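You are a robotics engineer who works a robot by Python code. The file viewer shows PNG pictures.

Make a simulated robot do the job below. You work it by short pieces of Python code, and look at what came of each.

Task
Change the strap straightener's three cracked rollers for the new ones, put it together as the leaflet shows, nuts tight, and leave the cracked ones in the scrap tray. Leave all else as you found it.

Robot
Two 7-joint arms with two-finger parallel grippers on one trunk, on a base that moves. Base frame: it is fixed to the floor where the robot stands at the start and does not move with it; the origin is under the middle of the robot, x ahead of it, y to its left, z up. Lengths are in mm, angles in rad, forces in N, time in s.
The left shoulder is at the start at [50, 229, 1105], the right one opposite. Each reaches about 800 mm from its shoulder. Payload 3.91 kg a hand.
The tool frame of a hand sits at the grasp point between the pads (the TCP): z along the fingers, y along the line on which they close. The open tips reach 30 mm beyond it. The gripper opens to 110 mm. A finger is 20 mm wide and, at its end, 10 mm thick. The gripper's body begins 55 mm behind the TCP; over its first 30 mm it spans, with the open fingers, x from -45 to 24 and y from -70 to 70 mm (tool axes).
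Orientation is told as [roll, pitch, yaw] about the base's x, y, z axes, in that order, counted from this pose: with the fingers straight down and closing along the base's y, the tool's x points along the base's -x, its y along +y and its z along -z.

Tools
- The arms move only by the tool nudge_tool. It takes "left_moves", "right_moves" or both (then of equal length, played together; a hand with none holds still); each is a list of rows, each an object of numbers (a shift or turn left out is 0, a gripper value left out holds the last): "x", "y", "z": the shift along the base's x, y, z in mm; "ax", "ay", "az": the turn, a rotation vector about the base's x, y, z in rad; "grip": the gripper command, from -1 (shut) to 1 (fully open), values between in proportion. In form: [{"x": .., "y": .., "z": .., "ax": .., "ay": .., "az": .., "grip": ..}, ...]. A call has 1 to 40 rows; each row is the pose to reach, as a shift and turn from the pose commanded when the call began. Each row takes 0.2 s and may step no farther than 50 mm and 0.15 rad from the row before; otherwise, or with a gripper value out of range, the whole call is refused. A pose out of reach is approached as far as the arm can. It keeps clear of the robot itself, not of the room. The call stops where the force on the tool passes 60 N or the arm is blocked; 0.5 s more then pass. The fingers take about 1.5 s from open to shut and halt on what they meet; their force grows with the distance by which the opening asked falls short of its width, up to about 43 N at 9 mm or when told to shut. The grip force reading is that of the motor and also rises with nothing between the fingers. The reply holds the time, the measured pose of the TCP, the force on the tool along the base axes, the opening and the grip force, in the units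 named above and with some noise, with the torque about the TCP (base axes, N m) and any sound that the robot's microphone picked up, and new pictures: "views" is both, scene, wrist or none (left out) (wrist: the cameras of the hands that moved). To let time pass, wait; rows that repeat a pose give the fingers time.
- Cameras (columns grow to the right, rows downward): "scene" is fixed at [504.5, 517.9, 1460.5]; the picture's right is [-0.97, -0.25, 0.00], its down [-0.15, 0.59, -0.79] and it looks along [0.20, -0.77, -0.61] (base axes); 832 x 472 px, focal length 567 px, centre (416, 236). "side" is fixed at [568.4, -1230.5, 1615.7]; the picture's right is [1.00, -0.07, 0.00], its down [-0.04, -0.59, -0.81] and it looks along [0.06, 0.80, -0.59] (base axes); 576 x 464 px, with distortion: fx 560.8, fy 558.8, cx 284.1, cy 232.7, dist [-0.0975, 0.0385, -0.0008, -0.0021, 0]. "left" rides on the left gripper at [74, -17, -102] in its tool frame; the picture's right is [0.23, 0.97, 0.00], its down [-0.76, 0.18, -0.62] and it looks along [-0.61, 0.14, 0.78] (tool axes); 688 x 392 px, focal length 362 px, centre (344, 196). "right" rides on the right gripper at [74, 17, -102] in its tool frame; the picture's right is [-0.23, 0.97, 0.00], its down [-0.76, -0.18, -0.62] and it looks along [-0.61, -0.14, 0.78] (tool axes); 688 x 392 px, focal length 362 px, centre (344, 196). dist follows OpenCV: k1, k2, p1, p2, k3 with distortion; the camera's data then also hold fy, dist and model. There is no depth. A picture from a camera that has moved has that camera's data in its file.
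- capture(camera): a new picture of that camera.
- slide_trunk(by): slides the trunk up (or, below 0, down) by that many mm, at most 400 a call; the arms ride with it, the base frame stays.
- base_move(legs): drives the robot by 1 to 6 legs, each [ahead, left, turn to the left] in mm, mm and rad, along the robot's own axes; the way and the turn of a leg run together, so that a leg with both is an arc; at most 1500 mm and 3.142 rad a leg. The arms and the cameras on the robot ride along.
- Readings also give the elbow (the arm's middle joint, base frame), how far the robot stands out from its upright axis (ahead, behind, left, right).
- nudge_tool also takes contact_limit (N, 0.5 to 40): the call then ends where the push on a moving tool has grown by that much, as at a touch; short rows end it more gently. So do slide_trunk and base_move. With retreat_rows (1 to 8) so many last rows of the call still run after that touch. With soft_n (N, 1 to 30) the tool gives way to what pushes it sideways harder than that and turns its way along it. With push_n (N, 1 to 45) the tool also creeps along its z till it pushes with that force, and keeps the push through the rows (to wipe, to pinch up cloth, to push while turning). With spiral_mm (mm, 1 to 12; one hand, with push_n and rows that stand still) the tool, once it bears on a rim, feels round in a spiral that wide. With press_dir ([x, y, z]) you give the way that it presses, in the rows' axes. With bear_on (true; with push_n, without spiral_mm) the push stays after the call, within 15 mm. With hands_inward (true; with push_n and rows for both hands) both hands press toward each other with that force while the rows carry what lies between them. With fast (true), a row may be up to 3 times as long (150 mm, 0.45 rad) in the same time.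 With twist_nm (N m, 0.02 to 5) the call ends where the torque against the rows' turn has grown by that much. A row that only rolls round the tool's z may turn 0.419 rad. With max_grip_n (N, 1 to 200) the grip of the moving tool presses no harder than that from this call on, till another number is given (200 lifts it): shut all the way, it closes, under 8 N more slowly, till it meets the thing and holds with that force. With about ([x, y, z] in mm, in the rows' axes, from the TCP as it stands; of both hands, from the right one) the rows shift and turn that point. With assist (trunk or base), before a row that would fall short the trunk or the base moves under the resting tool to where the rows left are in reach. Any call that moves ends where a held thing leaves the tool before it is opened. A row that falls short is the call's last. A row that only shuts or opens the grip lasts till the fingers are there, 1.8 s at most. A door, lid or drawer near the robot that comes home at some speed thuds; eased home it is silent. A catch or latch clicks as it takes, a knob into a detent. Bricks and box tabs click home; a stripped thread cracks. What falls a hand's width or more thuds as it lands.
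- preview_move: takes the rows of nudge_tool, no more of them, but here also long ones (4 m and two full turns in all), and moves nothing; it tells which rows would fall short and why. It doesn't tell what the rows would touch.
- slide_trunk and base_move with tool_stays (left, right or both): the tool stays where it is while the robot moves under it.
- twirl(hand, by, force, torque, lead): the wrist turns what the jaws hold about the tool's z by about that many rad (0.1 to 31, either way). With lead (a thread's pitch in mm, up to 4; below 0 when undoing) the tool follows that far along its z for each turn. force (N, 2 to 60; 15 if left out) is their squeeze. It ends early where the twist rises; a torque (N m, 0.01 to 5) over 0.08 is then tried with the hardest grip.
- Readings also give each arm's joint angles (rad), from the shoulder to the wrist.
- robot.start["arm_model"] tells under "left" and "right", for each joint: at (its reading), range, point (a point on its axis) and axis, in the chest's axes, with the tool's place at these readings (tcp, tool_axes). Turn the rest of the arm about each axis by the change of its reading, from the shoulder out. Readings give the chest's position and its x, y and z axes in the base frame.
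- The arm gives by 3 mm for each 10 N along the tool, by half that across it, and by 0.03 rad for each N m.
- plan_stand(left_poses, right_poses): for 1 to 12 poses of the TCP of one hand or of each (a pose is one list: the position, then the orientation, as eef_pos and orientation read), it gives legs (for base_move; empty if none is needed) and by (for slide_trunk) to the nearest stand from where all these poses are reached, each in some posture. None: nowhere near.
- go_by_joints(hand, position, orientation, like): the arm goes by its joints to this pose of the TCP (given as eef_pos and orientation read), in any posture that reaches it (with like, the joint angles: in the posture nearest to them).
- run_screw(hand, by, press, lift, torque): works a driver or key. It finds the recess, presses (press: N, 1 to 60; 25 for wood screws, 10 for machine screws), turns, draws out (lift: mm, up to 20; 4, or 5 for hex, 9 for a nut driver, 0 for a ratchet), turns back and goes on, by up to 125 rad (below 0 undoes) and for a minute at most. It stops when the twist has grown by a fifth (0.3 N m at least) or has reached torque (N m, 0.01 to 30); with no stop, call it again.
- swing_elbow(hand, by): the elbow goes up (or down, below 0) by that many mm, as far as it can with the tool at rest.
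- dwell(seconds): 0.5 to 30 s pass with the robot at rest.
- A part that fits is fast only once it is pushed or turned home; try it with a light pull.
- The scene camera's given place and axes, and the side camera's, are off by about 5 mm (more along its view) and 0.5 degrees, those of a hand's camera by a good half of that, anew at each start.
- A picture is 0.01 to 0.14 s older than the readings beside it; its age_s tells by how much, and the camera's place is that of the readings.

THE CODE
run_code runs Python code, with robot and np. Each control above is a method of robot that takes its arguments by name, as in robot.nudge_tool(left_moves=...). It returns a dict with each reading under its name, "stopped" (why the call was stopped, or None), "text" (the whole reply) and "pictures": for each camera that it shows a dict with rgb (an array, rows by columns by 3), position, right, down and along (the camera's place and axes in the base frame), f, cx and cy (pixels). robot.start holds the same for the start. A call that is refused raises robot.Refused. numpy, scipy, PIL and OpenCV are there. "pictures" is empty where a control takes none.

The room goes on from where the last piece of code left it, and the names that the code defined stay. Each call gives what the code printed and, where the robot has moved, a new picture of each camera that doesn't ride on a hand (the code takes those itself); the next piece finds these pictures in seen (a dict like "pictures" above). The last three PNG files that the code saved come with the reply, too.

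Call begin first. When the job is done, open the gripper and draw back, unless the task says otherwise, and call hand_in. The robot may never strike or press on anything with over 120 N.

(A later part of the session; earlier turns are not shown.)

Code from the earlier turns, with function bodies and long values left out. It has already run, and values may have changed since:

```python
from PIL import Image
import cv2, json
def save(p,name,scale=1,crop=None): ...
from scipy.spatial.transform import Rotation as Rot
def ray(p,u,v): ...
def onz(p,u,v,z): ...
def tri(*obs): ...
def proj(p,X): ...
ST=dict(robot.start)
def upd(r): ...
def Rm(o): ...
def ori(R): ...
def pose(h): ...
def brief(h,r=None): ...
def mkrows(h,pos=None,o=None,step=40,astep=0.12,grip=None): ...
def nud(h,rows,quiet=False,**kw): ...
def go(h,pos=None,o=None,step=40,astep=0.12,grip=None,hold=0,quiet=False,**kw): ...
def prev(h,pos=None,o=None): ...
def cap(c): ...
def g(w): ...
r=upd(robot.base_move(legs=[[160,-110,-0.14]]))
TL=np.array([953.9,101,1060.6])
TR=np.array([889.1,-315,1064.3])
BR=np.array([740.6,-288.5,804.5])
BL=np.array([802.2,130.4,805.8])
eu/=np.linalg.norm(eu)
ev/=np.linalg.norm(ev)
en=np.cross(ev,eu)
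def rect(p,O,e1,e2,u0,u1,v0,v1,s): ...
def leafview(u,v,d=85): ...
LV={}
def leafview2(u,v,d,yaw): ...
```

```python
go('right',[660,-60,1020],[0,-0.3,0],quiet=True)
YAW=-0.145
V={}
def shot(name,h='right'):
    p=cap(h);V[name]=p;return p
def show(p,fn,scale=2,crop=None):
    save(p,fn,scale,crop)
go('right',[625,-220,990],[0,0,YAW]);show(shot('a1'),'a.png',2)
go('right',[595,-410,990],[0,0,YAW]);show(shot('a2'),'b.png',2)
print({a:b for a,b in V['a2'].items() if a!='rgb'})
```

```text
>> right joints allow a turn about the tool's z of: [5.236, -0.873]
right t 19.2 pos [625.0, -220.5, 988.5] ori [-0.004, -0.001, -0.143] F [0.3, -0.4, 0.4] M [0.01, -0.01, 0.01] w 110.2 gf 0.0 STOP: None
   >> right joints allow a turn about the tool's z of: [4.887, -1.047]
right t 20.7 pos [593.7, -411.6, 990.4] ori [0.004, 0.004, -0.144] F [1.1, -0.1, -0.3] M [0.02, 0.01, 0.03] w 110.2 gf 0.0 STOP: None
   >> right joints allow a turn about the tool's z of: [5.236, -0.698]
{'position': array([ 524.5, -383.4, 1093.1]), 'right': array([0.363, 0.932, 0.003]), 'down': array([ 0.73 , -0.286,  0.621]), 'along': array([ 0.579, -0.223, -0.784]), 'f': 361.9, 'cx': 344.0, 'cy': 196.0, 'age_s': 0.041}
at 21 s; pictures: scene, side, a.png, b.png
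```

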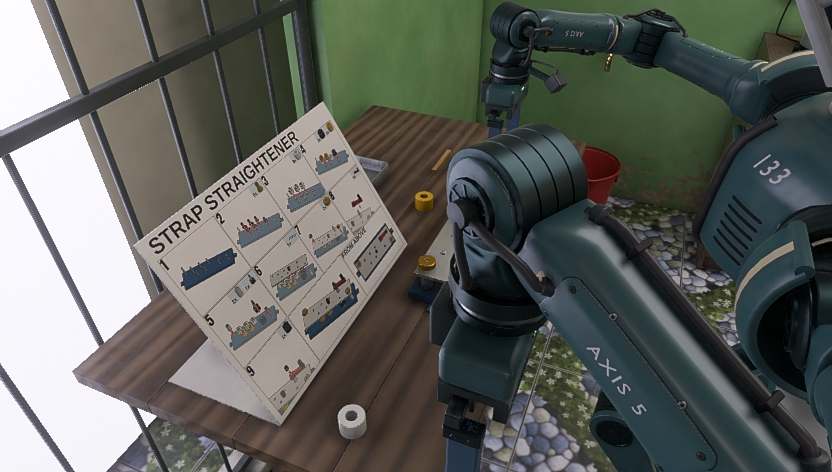

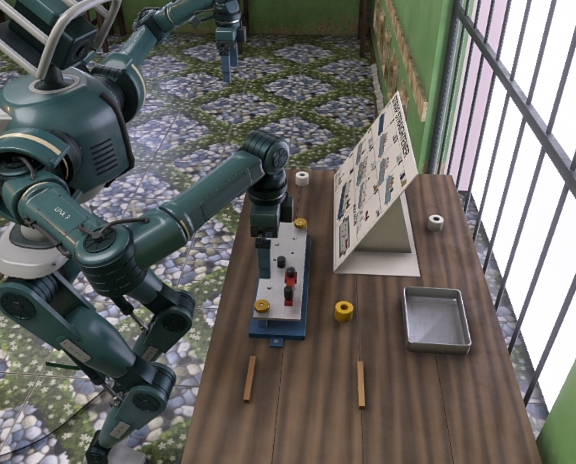

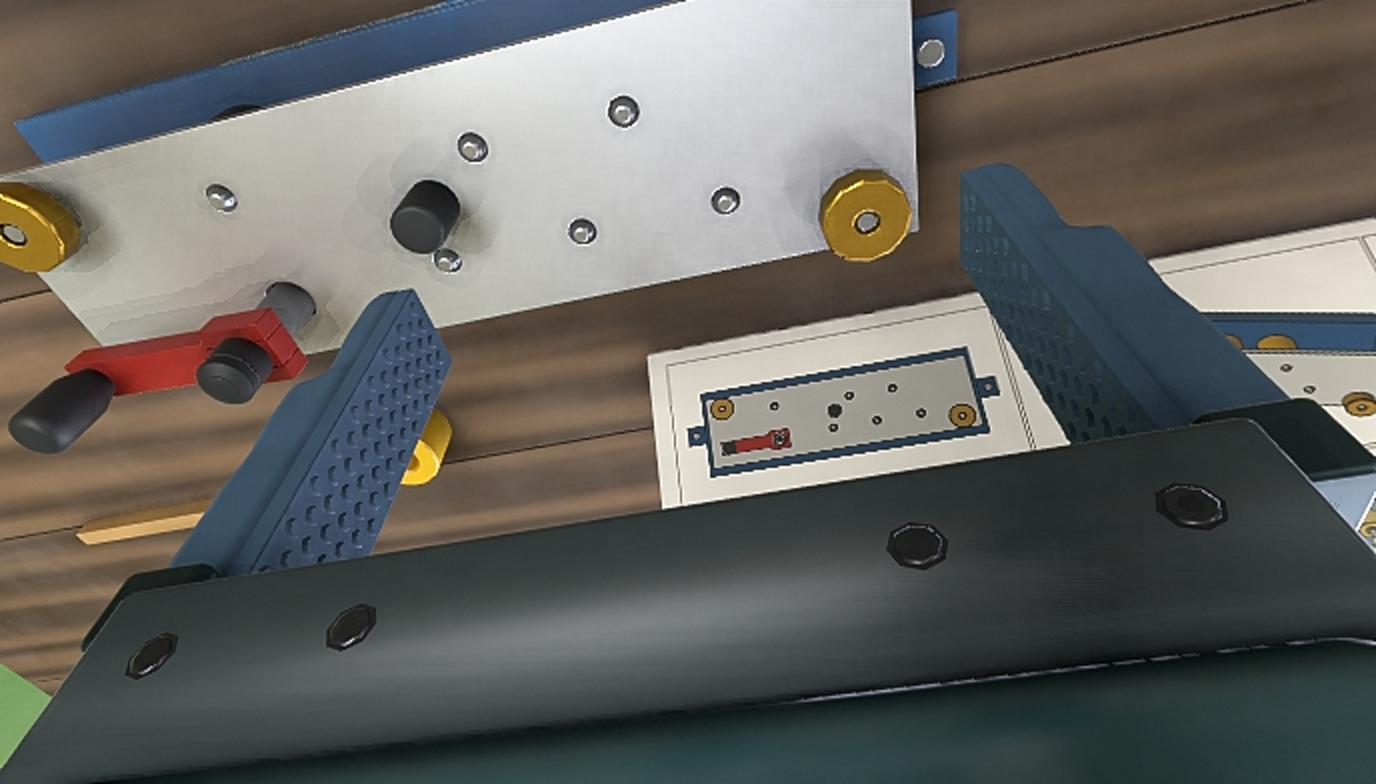

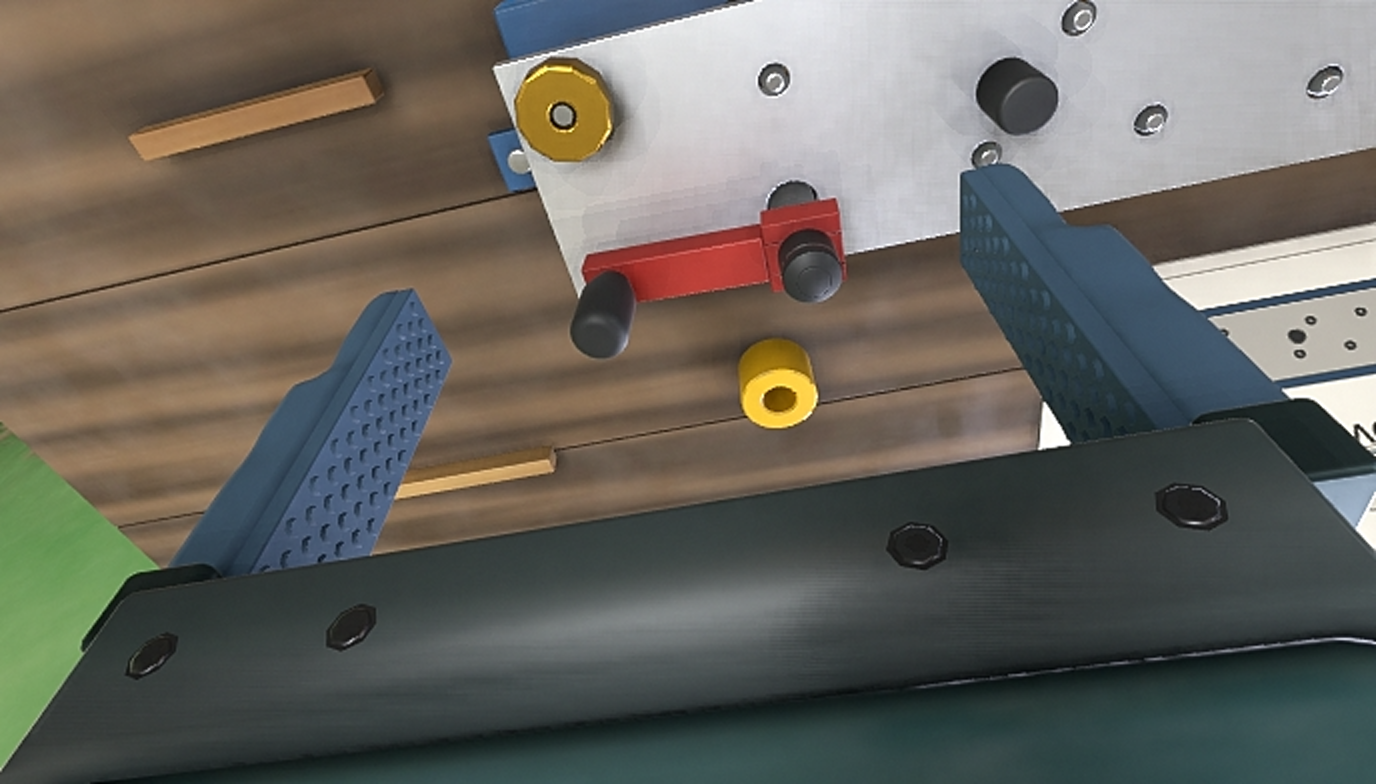

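```python
def nud(h,rows,quiet=False,**kw):
    r=upd(robot.nudge_tool(**{h+'_moves':rows},**kw))
    if not quiet or r['stopped']: brief(h)
    extra(r,quiet)
    return r
def extra(r,quiet=False):
    ex=[l for l in r['text'].split('\n') if not any(l.startswith(k) for k in ('time','left_','right_','trunk travel','robot x','stands out','chest')) and not (quiet and 'joints allow' in l)]
    if ex: print('   >>',' | '.join(ex))
CAMN={'right':(np.array([74,17,-102.]),None),'left':(np.array([74,-17,-102.]),None)}
def capavg(c,n=3):
    ps=[cap(c) for i in range(n)]
    p=dict(ps[-1])
    p['rgb']=np.mean([np.asarray(q['rgb'],float) for q in ps],0).round().astype('u1')
    p['position']=np.mean([q['position'] for q in ps],0)
    M=np.mean([np.c_[q['right'],q['down'],q['along']] for q in ps],0);U,_,Vt=np.linalg.svd(M);M=U@Vt
    p['right'],p['down'],p['along']=M.T
    p['spread']=np.std([q['position'] for q in ps],0)
    return p
for i in range(4):
    q=cap('right');print(q['position'],q['along'],q['right'])
print(robot.capture(camera='right')['text'])
```

```text
[ 524.5 -383.4 1093.1] [ 0.579 -0.223 -0.784] [0.363 0.932 0.003]
[ 524.5 -383.4 1093.1] [ 0.579 -0.223 -0.784] [0.363 0.932 0.003]
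[ 524.5 -383.4 1093.1] [ 0.579 -0.223 -0.784] [0.363 0.932 0.003]
[ 524.5 -383.4 1093.1] [ 0.579 -0.223 -0.784] [0.363 0.932 0.003]
taken
at 21 s; pictures: none, as the robot has not moved
```

```python
import time
t0=time.time()
for i in range(6):
    r=upd(robot.dwell(seconds=0.5));q=cap('right');print(r['right_eef_pos'],r['right_orientation'],r['right_ft_force'],r['right_joint angles'],q['position'],np.round(q['along'],4))
print(time.time()-t0)
print(r['text'])
```

```text
[593.8, -411.6, 990.4] [0.001, 0.002, -0.142] [0.0, -0.7, -0.2] [1.595, 0.796, -1.367, 1.679, -1.527, 1.791, -2.253] [ 524.9 -382.3 1093.2] [ 0.577 -0.227 -0.785]
[593.7, -411.6, 990.5] [0.001, 0.002, -0.142] [-0.3, -0.5, 0.9] [1.595, 0.796, -1.367, 1.679, -1.527, 1.791, -2.253] [ 524.8 -382.4 1093.2] [ 0.577 -0.226 -0.785]
[593.8, -411.7, 990.4] [0.0, 0.002, -0.145] [-0.6, -0.2, 0.9] [1.595, 0.796, -1.367, 1.679, -1.527, 1.791, -2.253] [ 524.8 -382.4 1093.2] [ 0.577 -0.227 -0.785]
[593.8, -411.7, 990.4] [0.0, 0.002, -0.145] [1.1, -0.1, 0.1] [1.595, 0.796, -1.367, 1.679, -1.527, 1.791, -2.253] [ 524.8 -382.4 1093.2] [ 0.577 -0.227 -0.785]
[593.8, -411.6, 990.4] [0.0, 0.002, -0.145] [0.4, -0.6, 0.0] [1.595, 0.796, -1.367, 1.679, -1.527, 1.791, -2.253] [ 524.8 -382.4 1093.2] [ 0.577 -0.226 -0.785]
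[593.8, -411.6, 990.4] [0.0, 0.002, -0.145] [0.3, 0.1, 0.1] [1.595, 0.796, -1.367, 1.679, -1.527, 1.791, -2.253] [ 524.8 -382.4 1093.2] [ 0.577 -0.226 -0.785]
8.179133415222168
time: 23.7
left_eef_pos: [524.6, 241.8, 1101.1]
left_orientation: [-0.001, -0.001, -0.144]
left_ft_force: [-0.6, 0.6, 0.8]
left_mean force: [0.26, -0.22, 0.23]
left_moment: [0.03, 0.03, 0.01]
left_gripper_width: 110.1
left_grasp_force: 0.0
left_joint angles: [2.934, 1.436, -2.384, 1.955, 1.927, -2.016, 0.531]
left_elbow: [303.8, 395.8, 1157.1]
right_eef_pos: [593.8, -411.6, 990.4]
right_orientation: [0.0, 0.002, -0.145]
right_ft_force: [0.3, 0.1, 0.1]
right_mean force: [0.14, 0.32, 0.65]
right_moment: [-0.02, 0.0, 0.03]
right_gripper_width: 110.2
right_grasp_force: 0.0
right_joint angles: [1.595, 0.796, -1.367, 1.679, -1.527, 1.791, -2.253]
right_elbow: [366.1, -592.2, 1115.0]
trunk travel left (down, up): [-325.0, 178.0]
robot x, y, heading: [148.9, -120.8, -0.146]
stands out: [528.0, 295.0, 598.0, 504.0]
chest position: [151.6, -122.7, 1104.9]
chest axes: [[0.9894, -0.1452, 0.0], [0.1452, 0.9894, 0.0], [0.0, 0.0, 1.0]]
at 24 s; pictures: scene, side
```

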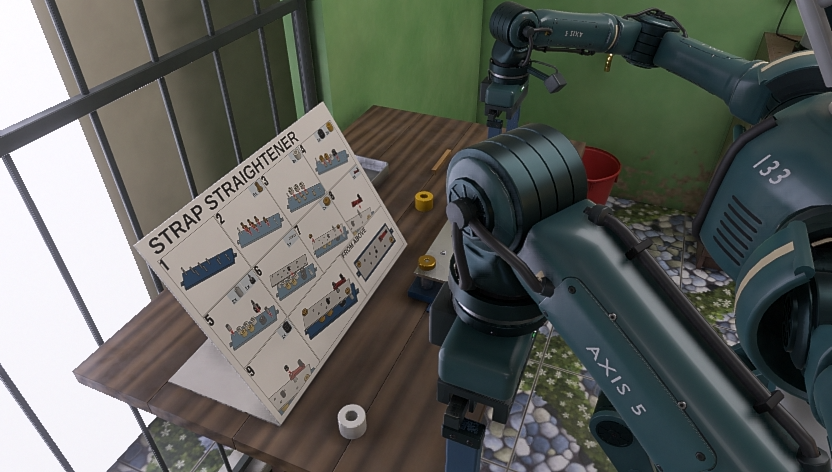

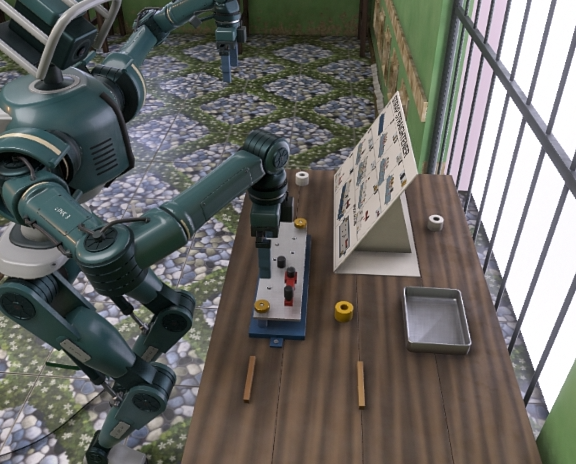

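```python
def settle(t=0.5): return upd(robot.dwell(seconds=t))
def shot(name,h='right',n=2,t=0.5):
    settle(t);p=capavg(h,n);p['tcp']=np.array(ST[h+'_eef_pos']);p['ori']=np.array(ST[h+'_orientation']);p['hand']=h;V[name]=p;return p
shot('k0')
c=np.array([622,-340,0.])
for i,yaw in enumerate([0.35,-0.145,-0.9,-1.7,-2.5,-3.29,-4.1,-4.8]):
    t=c+np.array([-10*np.cos(yaw),-10*np.sin(yaw),985])
    go('right',t,[0,0,yaw],quiet=True,astep=0.14)
    shot('k%d'%(i+1));print(ST['right_eef_pos'],ST['right_orientation'],ST['right_joint angles'])
def mont(ims,cols,fn=None):
    h=max(i.shape[0] for i in ims);w=max(i.shape[1] for i in ims);rows=(len(ims)+cols-1)//cols
    M=np.zeros((rows*h,cols*w,3),'u1')
    for k,i in enumerate(ims): M[(k//cols)*h:(k//cols)*h+i.shape[0],(k%cols)*w:(k%cols)*w+i.shape[1]]=i
    if fn: Image.fromarray(M).save(fn)
    return M
mont([V['k%d'%i]['rgb'][:290] for i in range(1,9)],2,'a.png');
```

```text
[612.9, -342.1, 984.9] [-0.001, 0.007, 0.346] [1.588, 0.6, -1.375, 1.607, -1.545, 1.782, -2.623]
[613.7, -337.6, 987.4] [0.002, -0.008, -0.144] [1.588, 0.597, -1.372, 1.618, -1.553, 1.773, -2.119]
[617.6, -333.2, 983.8] [0.003, 0.001, -0.898] [1.592, 0.578, -1.393, 1.597, -1.546, 1.758, -1.367]
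[622.7, -329.8, 984.7] [0.001, 0.001, -1.703] [1.593, 0.562, -1.393, 1.574, -1.55, 1.759, -0.567]
[630.1, -333.9, 985.1] [0.0, 0.002, -2.5] [1.6, 0.553, -1.41, 1.536, -1.552, 1.747, 0.199]
[631.1, -342.5, 984.5] [-0.002, 0.003, 2.996] [1.599, 0.571, -1.407, 1.532, -1.553, 1.747, 0.965]
[626.4, -347.1, 984.4] [0.002, -0.011, 2.183] [1.595, 0.586, -1.401, 1.543, -1.546, 1.754, 1.772]
[620.2, -349.6, 985.5] [-0.007, 0.005, 1.484] [1.642, 0.607, -1.443, 1.578, -1.52, 1.742, 2.489]
at 41 s; pictures: scene, side, a.png
```

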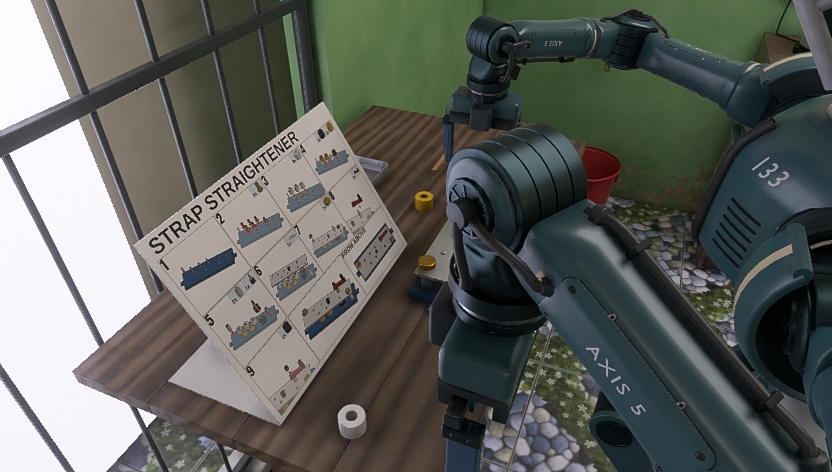

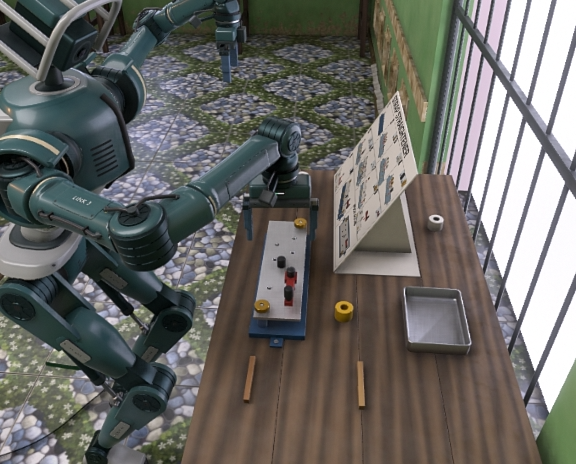

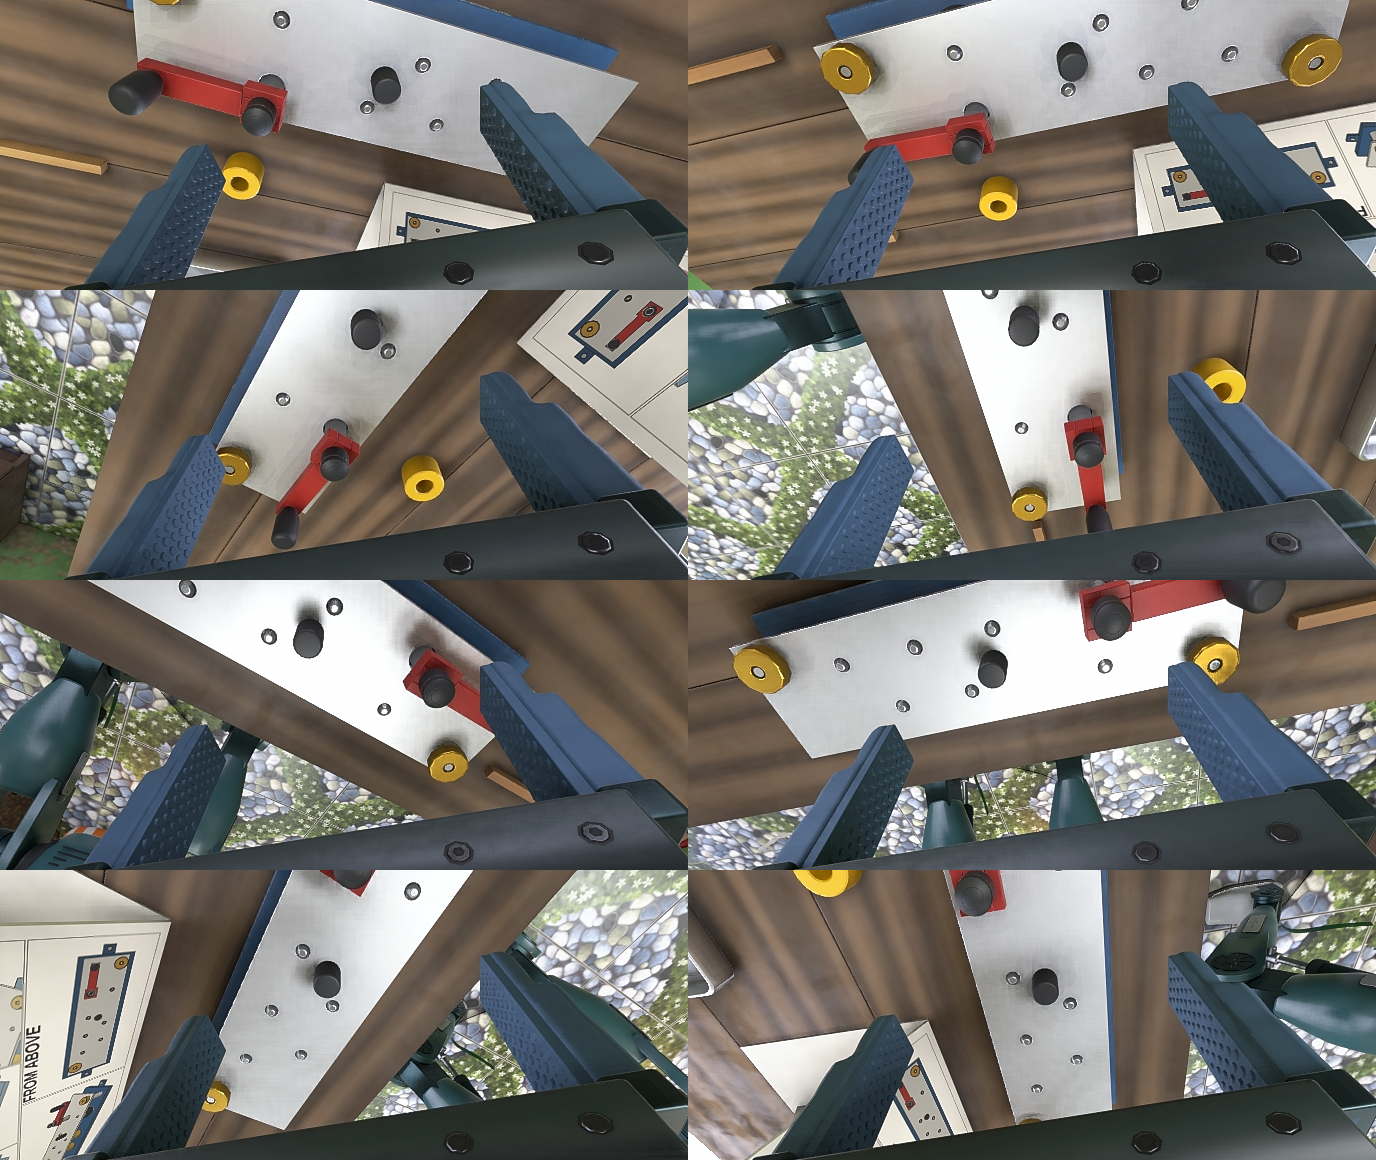

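```python
ap={'K':((267,53),(417,86)),'W3':((380,90),(304,48)),'Y2':((413,22),(284,111)),'W2':((459,72),(226,67)),'W1':((543,54),(154,85)),'Y1':((502,2),(215,126)),'NB':((157,72),(527,85)),'NA':((627,63),(76,92))}
F0={}
for k,(a,b) in ap.items():
    F0[k],e=tri((V['k2'],*a),(V['k6'],*b));print(k,F0[k],e)
ex=np.array([1.,0,0]);ey=np.array([0,1.,0]);ez=np.array([0,0,1.])
def top(p,c,half,s):
    # picture as from above: up = +x, left = +y
    return rect(p,np.array(c,float),-ey,-ex,-half,half,-half,half,s)
ims=[]
for k in F0:
    for i in range(9): ims.append(top(V['k%d'%i],F0[k],9,8))
mont(ims,9,'a.png');
```

```text
K [ 595.433 -381.329  849.411] [0.38, 0.38]
W3 [ 645.796 -321.004  849.597] [0.63, 0.63]
Y2 [ 611.939 -289.079  849.234] [0.44, 0.44]
W2 [ 653.484 -268.11   849.1  ] [0.62, 0.62]
W1 [ 661.112 -215.977  849.791] [0.17, 0.17]
Y1 [ 620.2   -237.384  850.392] [0.38, 0.38]
NB [ 577.286 -445.744  864.549] [0.53, 0.53]
NA [ 678.25  -174.392  864.166] [0.72, 0.72]
at 41 s; pictures: a.png
```

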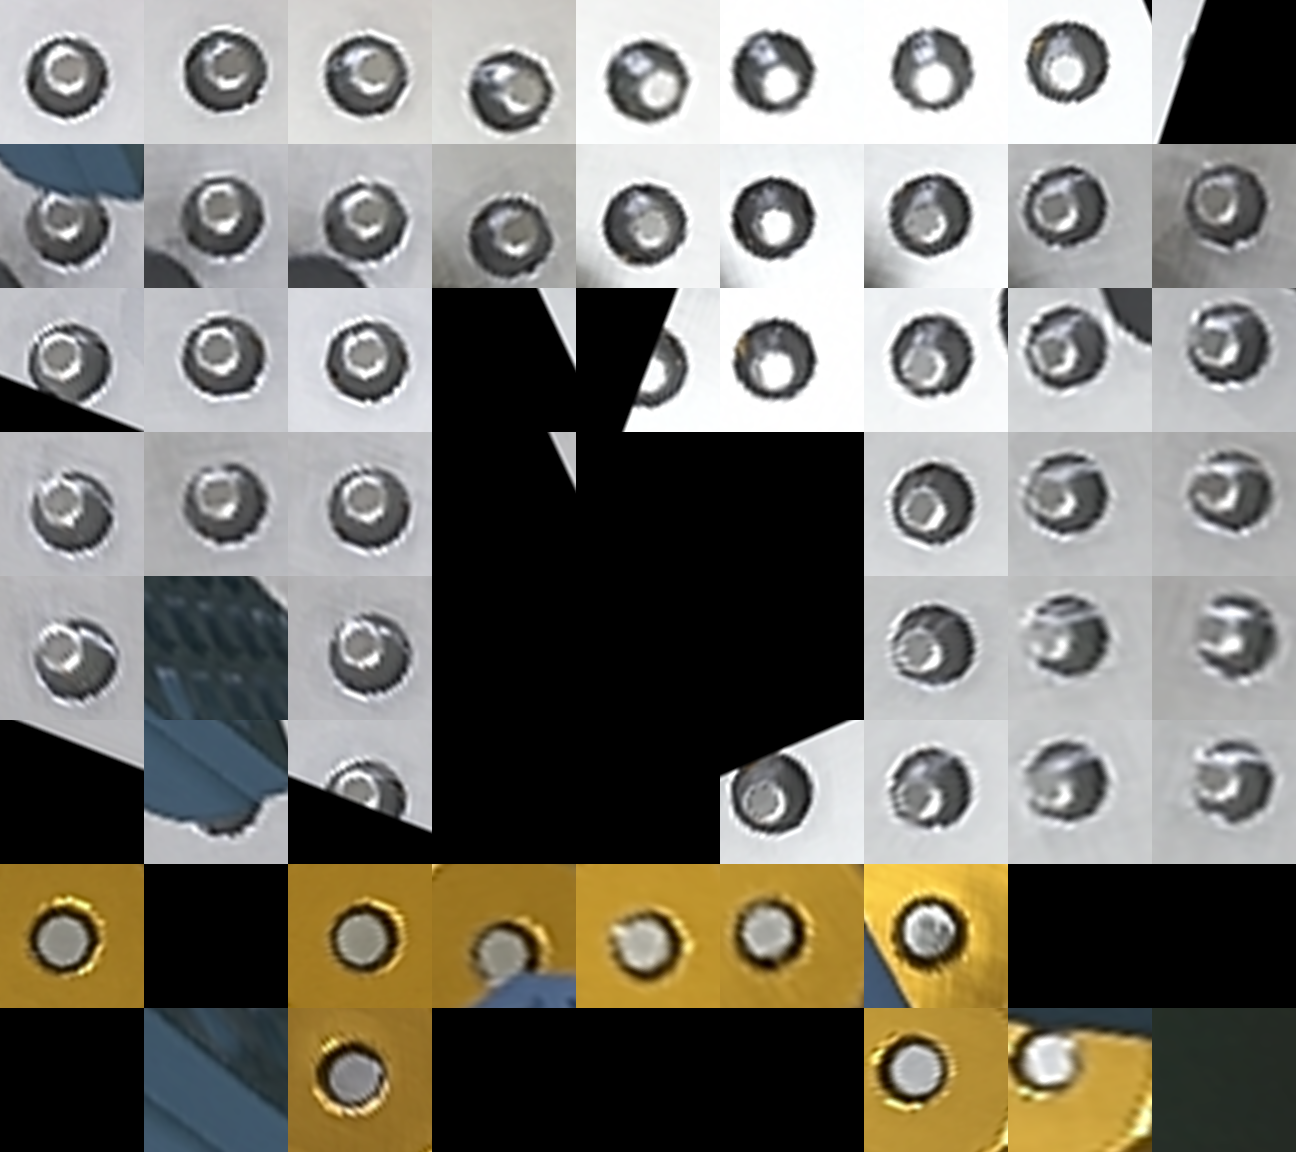

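```python
from scipy.optimize import least_squares,minimize
from scipy.ndimage import map_coordinates,gaussian_filter
def sample(p,X,ch=None):
    d=X-p['position'];z=d@p['along'];u=p['cx']+p['f']*(d@p['right'])/z;v=p['cy']+p['f']*(d@p['down'])/z
    im=np.asarray(p['rgb'],float); im=im.mean(2) if ch is None else im@np.array(ch,float)
    return map_coordinates(im,[v,u],order=1,mode='nearest')
def circfit(p,c,r,pol=1,sr=3.,ch=None,ang=None,dr=0.6,fitr=True):
    th=np.linspace(0,2*np.pi,72,endpoint=False) if ang is None else np.linspace(ang[0],ang[1],48)
    E=np.c_[np.cos(th),np.sin(th),0*th]
    im=np.asarray(p['rgb'],float); im=im.mean(2) if ch is None else im@np.array(ch,float)
    def smp(X):
        d=X-p['position'];z=d@p['along'];return map_coordinates(im,[p['cy']+p['f']*(d@p['down'])/z,p['cx']+p['f']*(d@p['right'])/z],order=1,mode='nearest')
    def sc(x):
        C=np.array([x[0],x[1],c[2]]);rr=x[2] if len(x)>2 else r
        d=smp(C+E*(rr+dr))-smp(C+E*(rr-dr))
        d=np.abs(d) if pol==0 else d*pol
        return -np.mean(np.sign(d)*np.sqrt(np.abs(d)))
    gs=np.arange(-sr,sr+.01,0.4)
    best=min(((sc([c[0]+a,c[1]+b]),a,b) for a in gs for b in gs))
    x0=[c[0]+best[1],c[1]+best[2]]+([r] if fitr else [])
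    n=len(x0);res=minimize(sc,x0,method='Nelder-Mead',options=dict(initial_simplex=np.vstack([x0,np.array(x0)+0.3*np.eye(n)]),xatol=0.01,fatol=1e-3))
    return np.array([res.x[0],res.x[1],c[2]]),(res.x[2] if fitr else r),-res.fun
use={'K':[0,1,2,3,4,5,6,7],'W3':[1,2,3,4,5,6,7,8],'Y2':[1,2,5,6,7,8],'W2':[0,1,2,6,7,8],'W1':[0,2,6,7],'Y1':[6,7,8],'NB':[0,2,4,5,6],'NA':[2,6,7]}
OBS=[]
for k,l in use.items():
    for i in l:
        p=V['k%d'%i]
        c,r,s=circfit(p,F0[k],5 if k[0]!='N' else 3,1 if k[0]!='N' else -1,ch=None if k[0]!='N' else [0,0,1])
        OBS.append((k,'k%d'%i,proj(p,c)));print(k,i,c[:2]-F0[k][:2],round(r,2),round(s,1))
def corr(p,x):
    q=dict(p);M=np.c_[p['right'],p['down'],p['along']]
    q['position']=p['position']+M@x[:3];M=M@Rot.from_rotvec(x[3:6]).as_matrix();q['right'],q['down'],q['along']=M.T
    return q
def BA(OBS,F0,sig=(3,0.005)):
    keys=sorted({o[0] for o in OBS})
    def res(x):
        out=[];Q={n:corr(V[n],x[:6]) for n in {o[1] for o in OBS}}
        for k,n,uv in OBS: j=6+3*keys.index(k);out+=list((proj(Q[n],x[j:j+3])-uv)/0.4)
        return np.r_[out,x[:3]/sig[0],x[3:6]/sig[1]]
    s=least_squares(res,np.r_[np.zeros(6),np.concatenate([F0[k] for k in keys])],loss='soft_l1',x_scale=np.r_[1,1,1,.005,.005,.005,np.ones(3*len(keys))])
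    cov=np.linalg.inv(s.jac.T@s.jac);print('cam',s.x[:3],s.x[3:6]*1000,'sd',np.sqrt(np.diag(cov))[:6]*[1,1,1,1e3,1e3,1e3])
    rr=s.fun[:-6].reshape(-1,2)*0.4
    for n in sorted({o[1] for o in OBS}):
        m=np.array([o[1]==n for o in OBS]);print(n,rr[m].mean(0),rr[m].std(0))
    Fx={k:s.x[6+3*j:9+3*j] for j,k in enumerate(keys)}
    for j,k in enumerate(keys): print(k,Fx[k],np.sqrt(np.diag(cov))[6+3*j:9+3*j])
    return s.x[:6],Fx
CX,F1=BA(OBS,F0)
```

```text
K 0 [-0.623  0.705] 5.05 12.4
K 1 [ 0.011 -1.07 ] 5.08 12.3
K 2 [-0.492 -0.649] 5.04 12.4
K 3 [-2.426 -0.696] 5.1 11.9
K 4 [-1.175  0.153] 5.12 12.6
K 5 [0.039 2.392] 5.12 12.9
K 6 [0.312 0.524] 5.12 12.7
K 7 [1.227 1.652] 5.13 13.5
W3 1 [-0.009 -0.73 ] 5.06 10.1
W3 2 [-0.7   -0.538] 5.01 10.7
W3 3 [-2.702 -0.729] 5.0 10.3
W3 4 [-1.052  0.469] 5.13 13.4
W3 5 [-0.219  2.412] 5.14 14.1
W3 6 [0.132 0.7  ] 5.1 13.3
W3 7 [1.176 1.865] 5.06 10.6
W3 8 [ 1.498 -0.233] 5.08 8.7
Y2 1 [ 0.399 -0.894] 5.02 11.7
Y2 2 [-0.117 -0.867] 5.03 12.5
Y2 5 [0.099 2.185] 5.11 13.7
Y2 6 [0.518 0.6  ] 5.15 13.1
Y2 7 [1.525 1.79 ] 5.11 11.4
Y2 8 [ 2.076 -0.478] 5.04 10.3
W2 0 [-0.902  0.042] 5.12 8.6
W2 1 [ 0.284 -1.102] 5.14 9.5
W2 2 [-0.448 -1.068] 5.09 10.8
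W2 6 [0.087 0.437] 5.09 12.2
W2 7 [1.277 1.802] 5.13 9.7
W2 8 [ 1.719 -0.856] 4.99 8.5
W1 0 [-1.497 -0.639] 4.98 8.5
W1 2 [-0.537 -1.06 ] 5.19 9.1
W1 6 [0.362 0.429] 5.1 10.6
W1 7 [1.468 1.617] 5.06 8.5
Y1 6 [0.426 0.696] 5.03 11.2
Y1 7 [1.279 1.753] 5.07 9.7
Y1 8 [ 1.416 -1.057] 5.01 8.4
NB 0 [-0.524  1.092] 3.09 11.6
NB 2 [-0.399 -0.254] 3.06 11.1
NB 4 [-1.081  0.555] 3.04 10.6
NB 5 [0.469 3.084] 3.07 11.6
NB 6 [0.666 0.954] 3.18 13.2
NA 2 [0.534 0.841] 3.02 10.0
NA 6 [1.338 2.581] 3.04 12.9
NA 7 [2.602 3.961] 3.08 11.7
cam [ 1.839  5.815 -1.849] [ 8.364 -3.762  4.929] sd [0.642 2.876 3.341 3.504 2.443 2.079]
k0 [-0.009  0.126] [0.249 0.15 ]
k1 [0.002 0.063] [0.235 0.098]
k2 [-0.195  0.008] [0.231 0.184]
k3 [ 2.19  -0.068] [0.243 0.072]
k4 [-0.381 -0.586] [0.215 0.252]
k5 [0.767 0.857] [0.148 0.4  ]
k6 [-1.378  0.031] [0.563 0.137]
k7 [ 0.388 -0.861] [0.133 0.364]
k8 [0.411 0.515] [0.287 0.195]
K [ 595.669 -379.983  857.736] [0.182 0.192 4.432]
NA [ 679.263 -175.68   872.513] [0.51  0.611 4.384]
NB [ 577.688 -443.018  872.268] [0.278 0.325 4.399]
W1 [ 661.177 -218.132  857.513] [0.428 0.611 4.417]
W2 [ 653.362 -269.424  857.459] [0.288 0.337 4.419]
W3 [ 645.474 -320.982  857.81 ] [0.182 0.175 4.467]
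Y1 [ 621.046 -240.008  859.251] [0.37  0.711 4.472]
Y2 [ 612.903 -289.316  857.199] [0.168 0.228 4.445]
at 41 s; pictures: none, as the robot has not moved
```

```python
# nominal mount from readings
Ms=[];ts=[]
for n in ['k%d'%i for i in range(9)]:
    p=V[n];R=Rm(p['ori']);Ms.append(R.T@np.c_[p['right'],p['down'],p['along']]);ts.append(R.T@(p['position']-p['tcp']))
    print(n,ts[-1],Ms[-1][:,2],Ms[-1][:,0])
U,_,Vt=np.linalg.svd(np.mean(Ms,0));MN={'right':U@Vt};TN={'right':np.mean(ts,0)}
print(MN,TN)
pt=dict(position=TN['right'],right=MN['right'][:,0],down=MN['right'][:,1],along=MN['right'][:,2],f=361.9,cx=344.,cy=196.)
for X in [(10,-55.1,30),(-10,-55.1,30),(10,55.1,30),(-10,55.1,30)]: print(X,proj(pt,X),proj(corr(pt,CX),X))
def grid(p,fn,crop,s,step=10,marks=()):
    im=np.asarray(p['rgb'])[crop[1]:crop[3],crop[0]:crop[2]]
    im=cv2.resize(im,None,fx=s,fy=s,interpolation=cv2.INTER_CUBIC).copy()
    for u in range(-(-crop[0]//step)*step,crop[2],step):
        x=int((u-crop[0]+.5)*s);cv2.line(im,(x,0),(x,8),(255,0,0),1);cv2.putText(im,str(u),(x-12,20),0,0.35,(255,0,0),1)
    for v in range(-(-crop[1]//step)*step,crop[3],step):
        y=int((v-crop[1]+.5)*s);cv2.line(im,(0,y),(8,y),(255,0,0),1);cv2.putText(im,str(v),(10,y+4),0,0.35,(255,0,0),1)
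    for m in marks:
        cv2.drawMarker(im,(int((m[0]-crop[0]+.5)*s),int((m[1]-crop[1]+.5)*s)),(0,255,0),cv2.MARKER_CROSS,9,1)
    if fn: Image.fromarray(im).save(fn)
    return im
mk=[proj(pt,X) for X in [(10,-55.1,30),(-10,-55.1,30),(10,55.1,30),(-10,55.1,30)]]
mont([grid(V['k2'],None,(170,130,250,210),8,marks=mk),grid(V['k1'],None,(460,65,540,145),8,marks=mk)],2,'a.png')
d=np.abs(V['a2']['rgb'].astype(int)-V['k0']['rgb'].astype(int));print(d.mean())
print(cv2.phaseCorrelate(V['a2']['rgb'][:150,200:470].mean(2),V['k0']['rgb'][:150,200:470].mean(2)))
```

```text
k0 [  72.701   18.924 -102.655] [-0.605 -0.141  0.783] [-0.226  0.974  0.001]
k1 [  72.561   17.075 -104.012] [-0.608 -0.14   0.782] [-0.227  0.974 -0.002]
k2 [  73.005   17.995 -101.752] [-0.607 -0.141  0.782] [-0.227  0.974 -0.001]
k3 [  74.083   17.061 -102.275] [-0.605 -0.143  0.783] [-0.229  0.973  0.   ]
k4 [  74.09    17.099 -103.609] [-0.606 -0.142  0.783] [-0.229  0.973 -0.   ]
k5 [  75.075   15.737 -102.55 ] [-0.606 -0.141  0.783] [-0.227  0.974  0.   ]
k6 [  73.683   16.324 -102.912] [-0.609 -0.14   0.781] [-0.226  0.974 -0.002]
k7 [  73.36    14.883 -103.584] [-0.608 -0.141  0.781] [-0.225  0.974  0.001]
k8 [  72.264   15.225 -102.249] [-0.604 -0.143  0.784] [-0.227  0.974  0.002]
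{'right': array([[-0.227, -0.762, -0.607],
       [ 0.974, -0.178, -0.141],
       [-0.   , -0.623,  0.782]])} {'right': array([  73.425,   16.702, -102.844])}
(10, -55.1, 30) [212.209 144.647] [210.909 135.495]
(-10, -55.1, 30) [231.896 181.918] [230.583 173.07 ]
(10, 55.1, 30) [480.773  87.069] [474.73   75.921]
(-10, 55.1, 30) [480.665 132.915] [475.524 122.156]
2.330421412751147
((0.16378204700768606, -0.5689435005508301), 0.9539476781469546)
at 41 s; pictures: a.png
```

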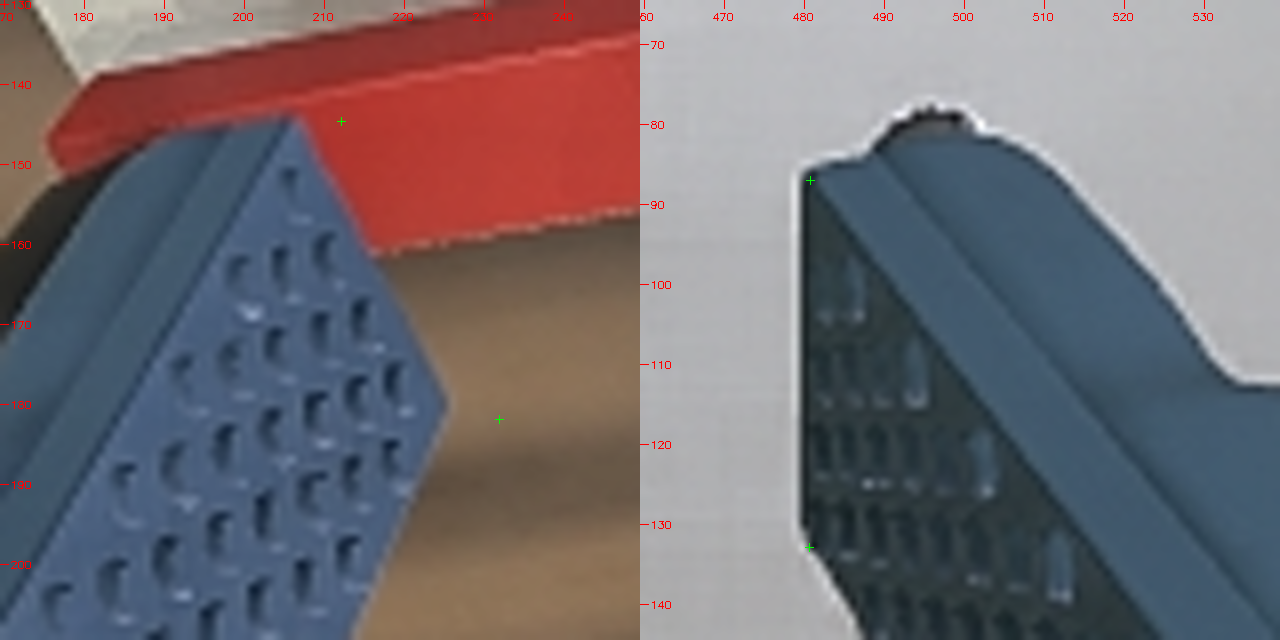

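```python
FING=[((1,-1),(206.2,144.2)),((-1,-1),(225.5,180.2)),((1,1),(480.0,86.0)),((-1,1),(479.7,130.5))]
def campose(p,mode,h='right'):
    M=np.c_[p['right'],p['down'],p['along']];q=dict(p)
    if mode=='cam': return q
    if mode=='tcp': R=Rm(p['ori']);M=R@MN[h]
    if mode=='mix': R=M@MN[h].T
    q['position']=p['tcp']+R@TN[h];q['right'],q['down'],q['along']=M.T
    return q
def BA2(OBS,F0,mode,sp=0.7,sr=0.002,fing=True,verb=True):
    keys=sorted({o[0] for o in OBS});ns=sorted({o[1] for o in OBS});B={n:campose(V[n],mode) for n in ns}
    nk=len(keys)
    def res(x):
        out=[];Q={}
        for i,n in enumerate(ns):
            e=x[9+3*nk+6*i:15+3*nk+6*i];q=corr(B[n],x[:6]);dR=Rot.from_rotvec(e[3:]).as_matrix()
            q['position']=V[n]['tcp']+e[:3]+dR@(q['position']-V[n]['tcp'])
            for a in('right','down','along'): q[a]=dR@q[a]
            Q[n]=q
        for k,n,uv in OBS: j=9+3*keys.index(k);out+=list((proj(Q[n],x[j:j+3])-uv)/0.25)
        if fing:
            q=corr(pt,x[:6])
            for (a,b),uv in FING: out+=list((proj(q,(a*x[6],b*x[7],x[8]))-uv)/0.6)
        e=x[9+3*nk:].reshape(-1,6)
        return np.r_[out,x[:3]/2,x[3:6]/0.004,(x[6:9]-[10,55.1,30])/[.5,.7,.7],(e/[sp,sp,sp,sr,sr,sr]).ravel()]
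    x0=np.r_[np.zeros(6),10,55,30,np.concatenate([F0[k] for k in keys]),np.zeros(6*len(ns))]
    s=least_squares(res,x0,x_scale='jac')
    sd=np.sqrt(np.diag(np.linalg.inv(s.jac.T@s.jac)))
    print(mode,'cost',round(s.cost,1),'cam',s.x[:3],s.x[3:6]*1000,'sd',sd[:6]*[1,1,1,1e3,1e3,1e3],'fing',s.x[6:9])
    e=s.x[9+3*nk:].reshape(-1,6);print('  rms',np.sqrt((e**2).mean(0))*[1,1,1,1e3,1e3,1e3])
    Fx={k:s.x[9+3*j:12+3*j] for j,k in enumerate(keys)}
    if verb:
        for j,k in enumerate(keys): print('  ',k,Fx[k],sd[9+3*j:12+3*j])
    return s.x[:6],Fx,e
RES={m:BA2(OBS,F0,m) for m in ['cam','tcp','mix']}
```

```text
cam cost 10.5 cam [1.022 0.185 2.198] [-1.075  3.06  -0.782] sd [0.325 0.551 1.152 2.329 1.847 1.678] fing [ 9.538 55.371 29.796]
  rms [0.383 0.543 0.385 0.737 0.421 0.45 ]
   K [ 596.017 -380.182  852.836] [0.317 0.36  1.329]
   NA [ 677.78  -175.602  867.199] [0.627 1.297 1.346]
   NB [ 578.472 -443.091  867.3  ] [0.438 0.74  1.272]
   W1 [ 660.062 -218.244  852.813] [0.488 0.979 1.414]
   W2 [ 652.554 -269.572  852.941] [0.391 0.62  1.374]
   W3 [ 645.068 -320.863  852.977] [0.317 0.318 1.324]
   Y1 [ 619.747 -238.476  852.563] [0.383 0.924 1.531]
   Y2 [ 612.273 -289.917  852.868] [0.295 0.479 1.346]
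tcp cost 9.7 cam [1.101 0.158 1.174] [-1.886  2.47  -1.094] sd [0.328 0.552 1.152 2.325 1.845 1.678] fing [ 9.609 55.763 29.901]
  rms [0.484 0.34  0.362 0.607 0.66  0.576]
   K [ 595.225 -381.517  852.315] [0.317 0.361 1.329]
   NA [ 677.653 -175.431  866.328] [0.63  1.299 1.35 ]
   NB [ 577.551 -444.829  866.856] [0.439 0.741 1.272]
   W1 [ 659.775 -218.455  851.936] [0.49  0.98  1.417]
   W2 [ 652.161 -270.195  852.164] [0.392 0.62  1.375]
   W3 [ 644.58  -321.84   852.234] [0.318 0.318 1.324]
   Y1 [ 619.138 -238.787  851.707] [0.384 0.926 1.534]
   Y2 [ 611.583 -290.684  852.138] [0.296 0.479 1.347]
mix cost 8.1 cam [1.17  0.25  1.187] [-1.252  2.103 -1.182] sd [0.328 0.552 1.152 2.324 1.845 1.678] fing [ 9.606 55.768 29.904]
  rms [0.412 0.302 0.357 0.562 0.528 0.37 ]
   K [ 595.178 -381.495  852.025] [0.317 0.361 1.331]
   NA [ 677.523 -175.466  866.447] [0.629 1.299 1.349]
   NB [ 577.489 -444.913  866.517] [0.439 0.742 1.275]
   W1 [ 659.678 -218.414  851.957] [0.489 0.98  1.417]
   W2 [ 652.11  -270.118  852.086] [0.392 0.621 1.376]
   W3 [ 644.573 -321.774  852.11 ] [0.318 0.318 1.326]
   Y1 [ 619.06  -238.757  851.659] [0.384 0.925 1.534]
   Y2 [ 611.534 -290.607  852.004] [0.296 0.479 1.348]
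at 41 s; pictures: none, as the robot has not moved
```

```python
CXS={'right':RES['mix'][0]};F=RES['mix'][1]
def cal(p):
    h=p['hand'];q=corr(campose(p,'mix',h),CXS[h]);q['R']=np.c_[p['right'],p['down'],p['along']]@MN[h].T;return q
C={n:cal(V[n]) for n in V if n[0]=='k'}
def shot(name,h='right',n=2,t=0.5):
    if t: settle(t)
    p=capavg(h,n);p['tcp']=np.array(ST[h+'_eef_pos']);p['ori']=np.array(ST[h+'_orientation']);p['hand']=h;V[name]=p;C[name]=cal(p);return C[name]
go('right',[620,-350,985],[0,0,-2.5],quiet=True,astep=0.14)
go('right',[600,-400,985],[0,0,YAW],quiet=True,astep=0.14)
prev('right',[540,-400,900],[0,-0.75,YAW])
print(np.arctan2(*(F['W1']-F['W3'])[:2]),np.arctan2(*(F['Y1']-F['Y2'])[:2]))
print(ST['right_elbow'],ST['chest position'])
```

```text
every row is in reach
0.1451105795194663 0.14415088378876975
[378.3, -587.1, 1109.0] [151.1, -123.1, 1105.0]
at 48 s; pictures: scene, side
```

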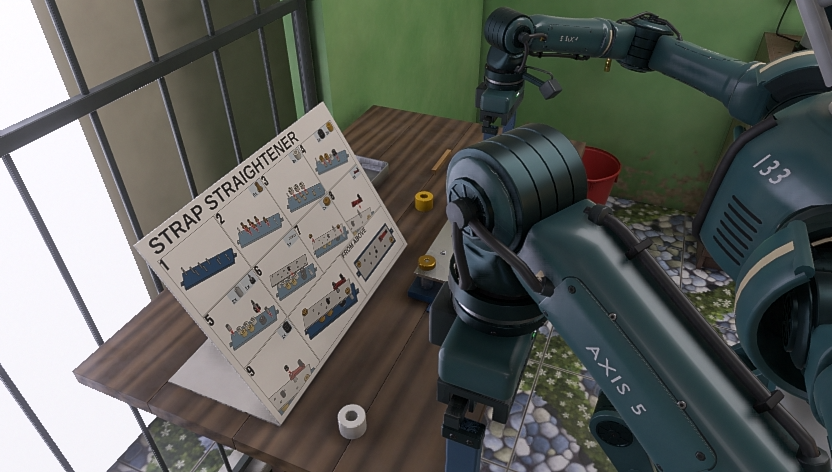

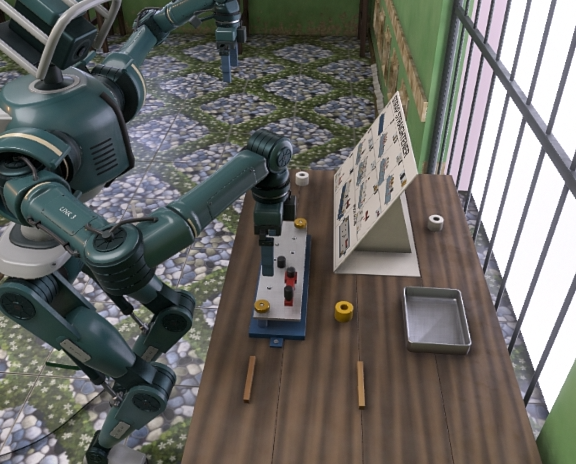

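```python
ea=np.array([np.cos(YAW),np.sin(YAW),0]);eb=np.array([-np.sin(YAW),np.cos(YAW),0])
go('right',[520,-385,960],[0,-0.75,YAW],quiet=True)
go('right',[520,-385,910],[0,-0.75,YAW])
p=shot('s1');save(p['rgb'][::-1,::-1],'a.png',2)
O=np.array([625,-312,0.])
for k in F: print(k,(F[k]-O)@ea,(F[k]-O)@eb,F[k][2])
ims=[rect(C[n],O+ez*852,-eb,-ea,-175,175,-70,70,4) for n in ('k2','k6')]
mont(ims,1,'b.png');
```

```text
right t 51.2 pos [521.2, -383.8, 908.5] ori [0.001, -0.749, -0.142] F [-0.3, -0.1, 0.4] M [-0.03, -0.03, -0.01] w 110.2 gf 0.0 STOP: None
   >> right joints allow a turn about the tool's z of: [5.411, -1.745]
K -19.467176820420494 -73.0745998090287 852.0252959317758
NA 32.243324805771216 142.6901889140742 866.4474548465115
NB -27.807947485758373 -138.38334829513767 866.5174160740027
W1 20.79188994388339 97.61470289661034 851.9574684587515
W2 20.77407364965418 45.359892431754105 852.0862254835291
W3 20.780339005036932 -6.843508308564508 852.1102011954072
Y1 -16.46076862274942 71.6164967838224 851.6591265578029
Y2 -16.41628028609353 19.22281335688096 852.004294028502
at 52 s; pictures: scene, side, a.png, b.png
```

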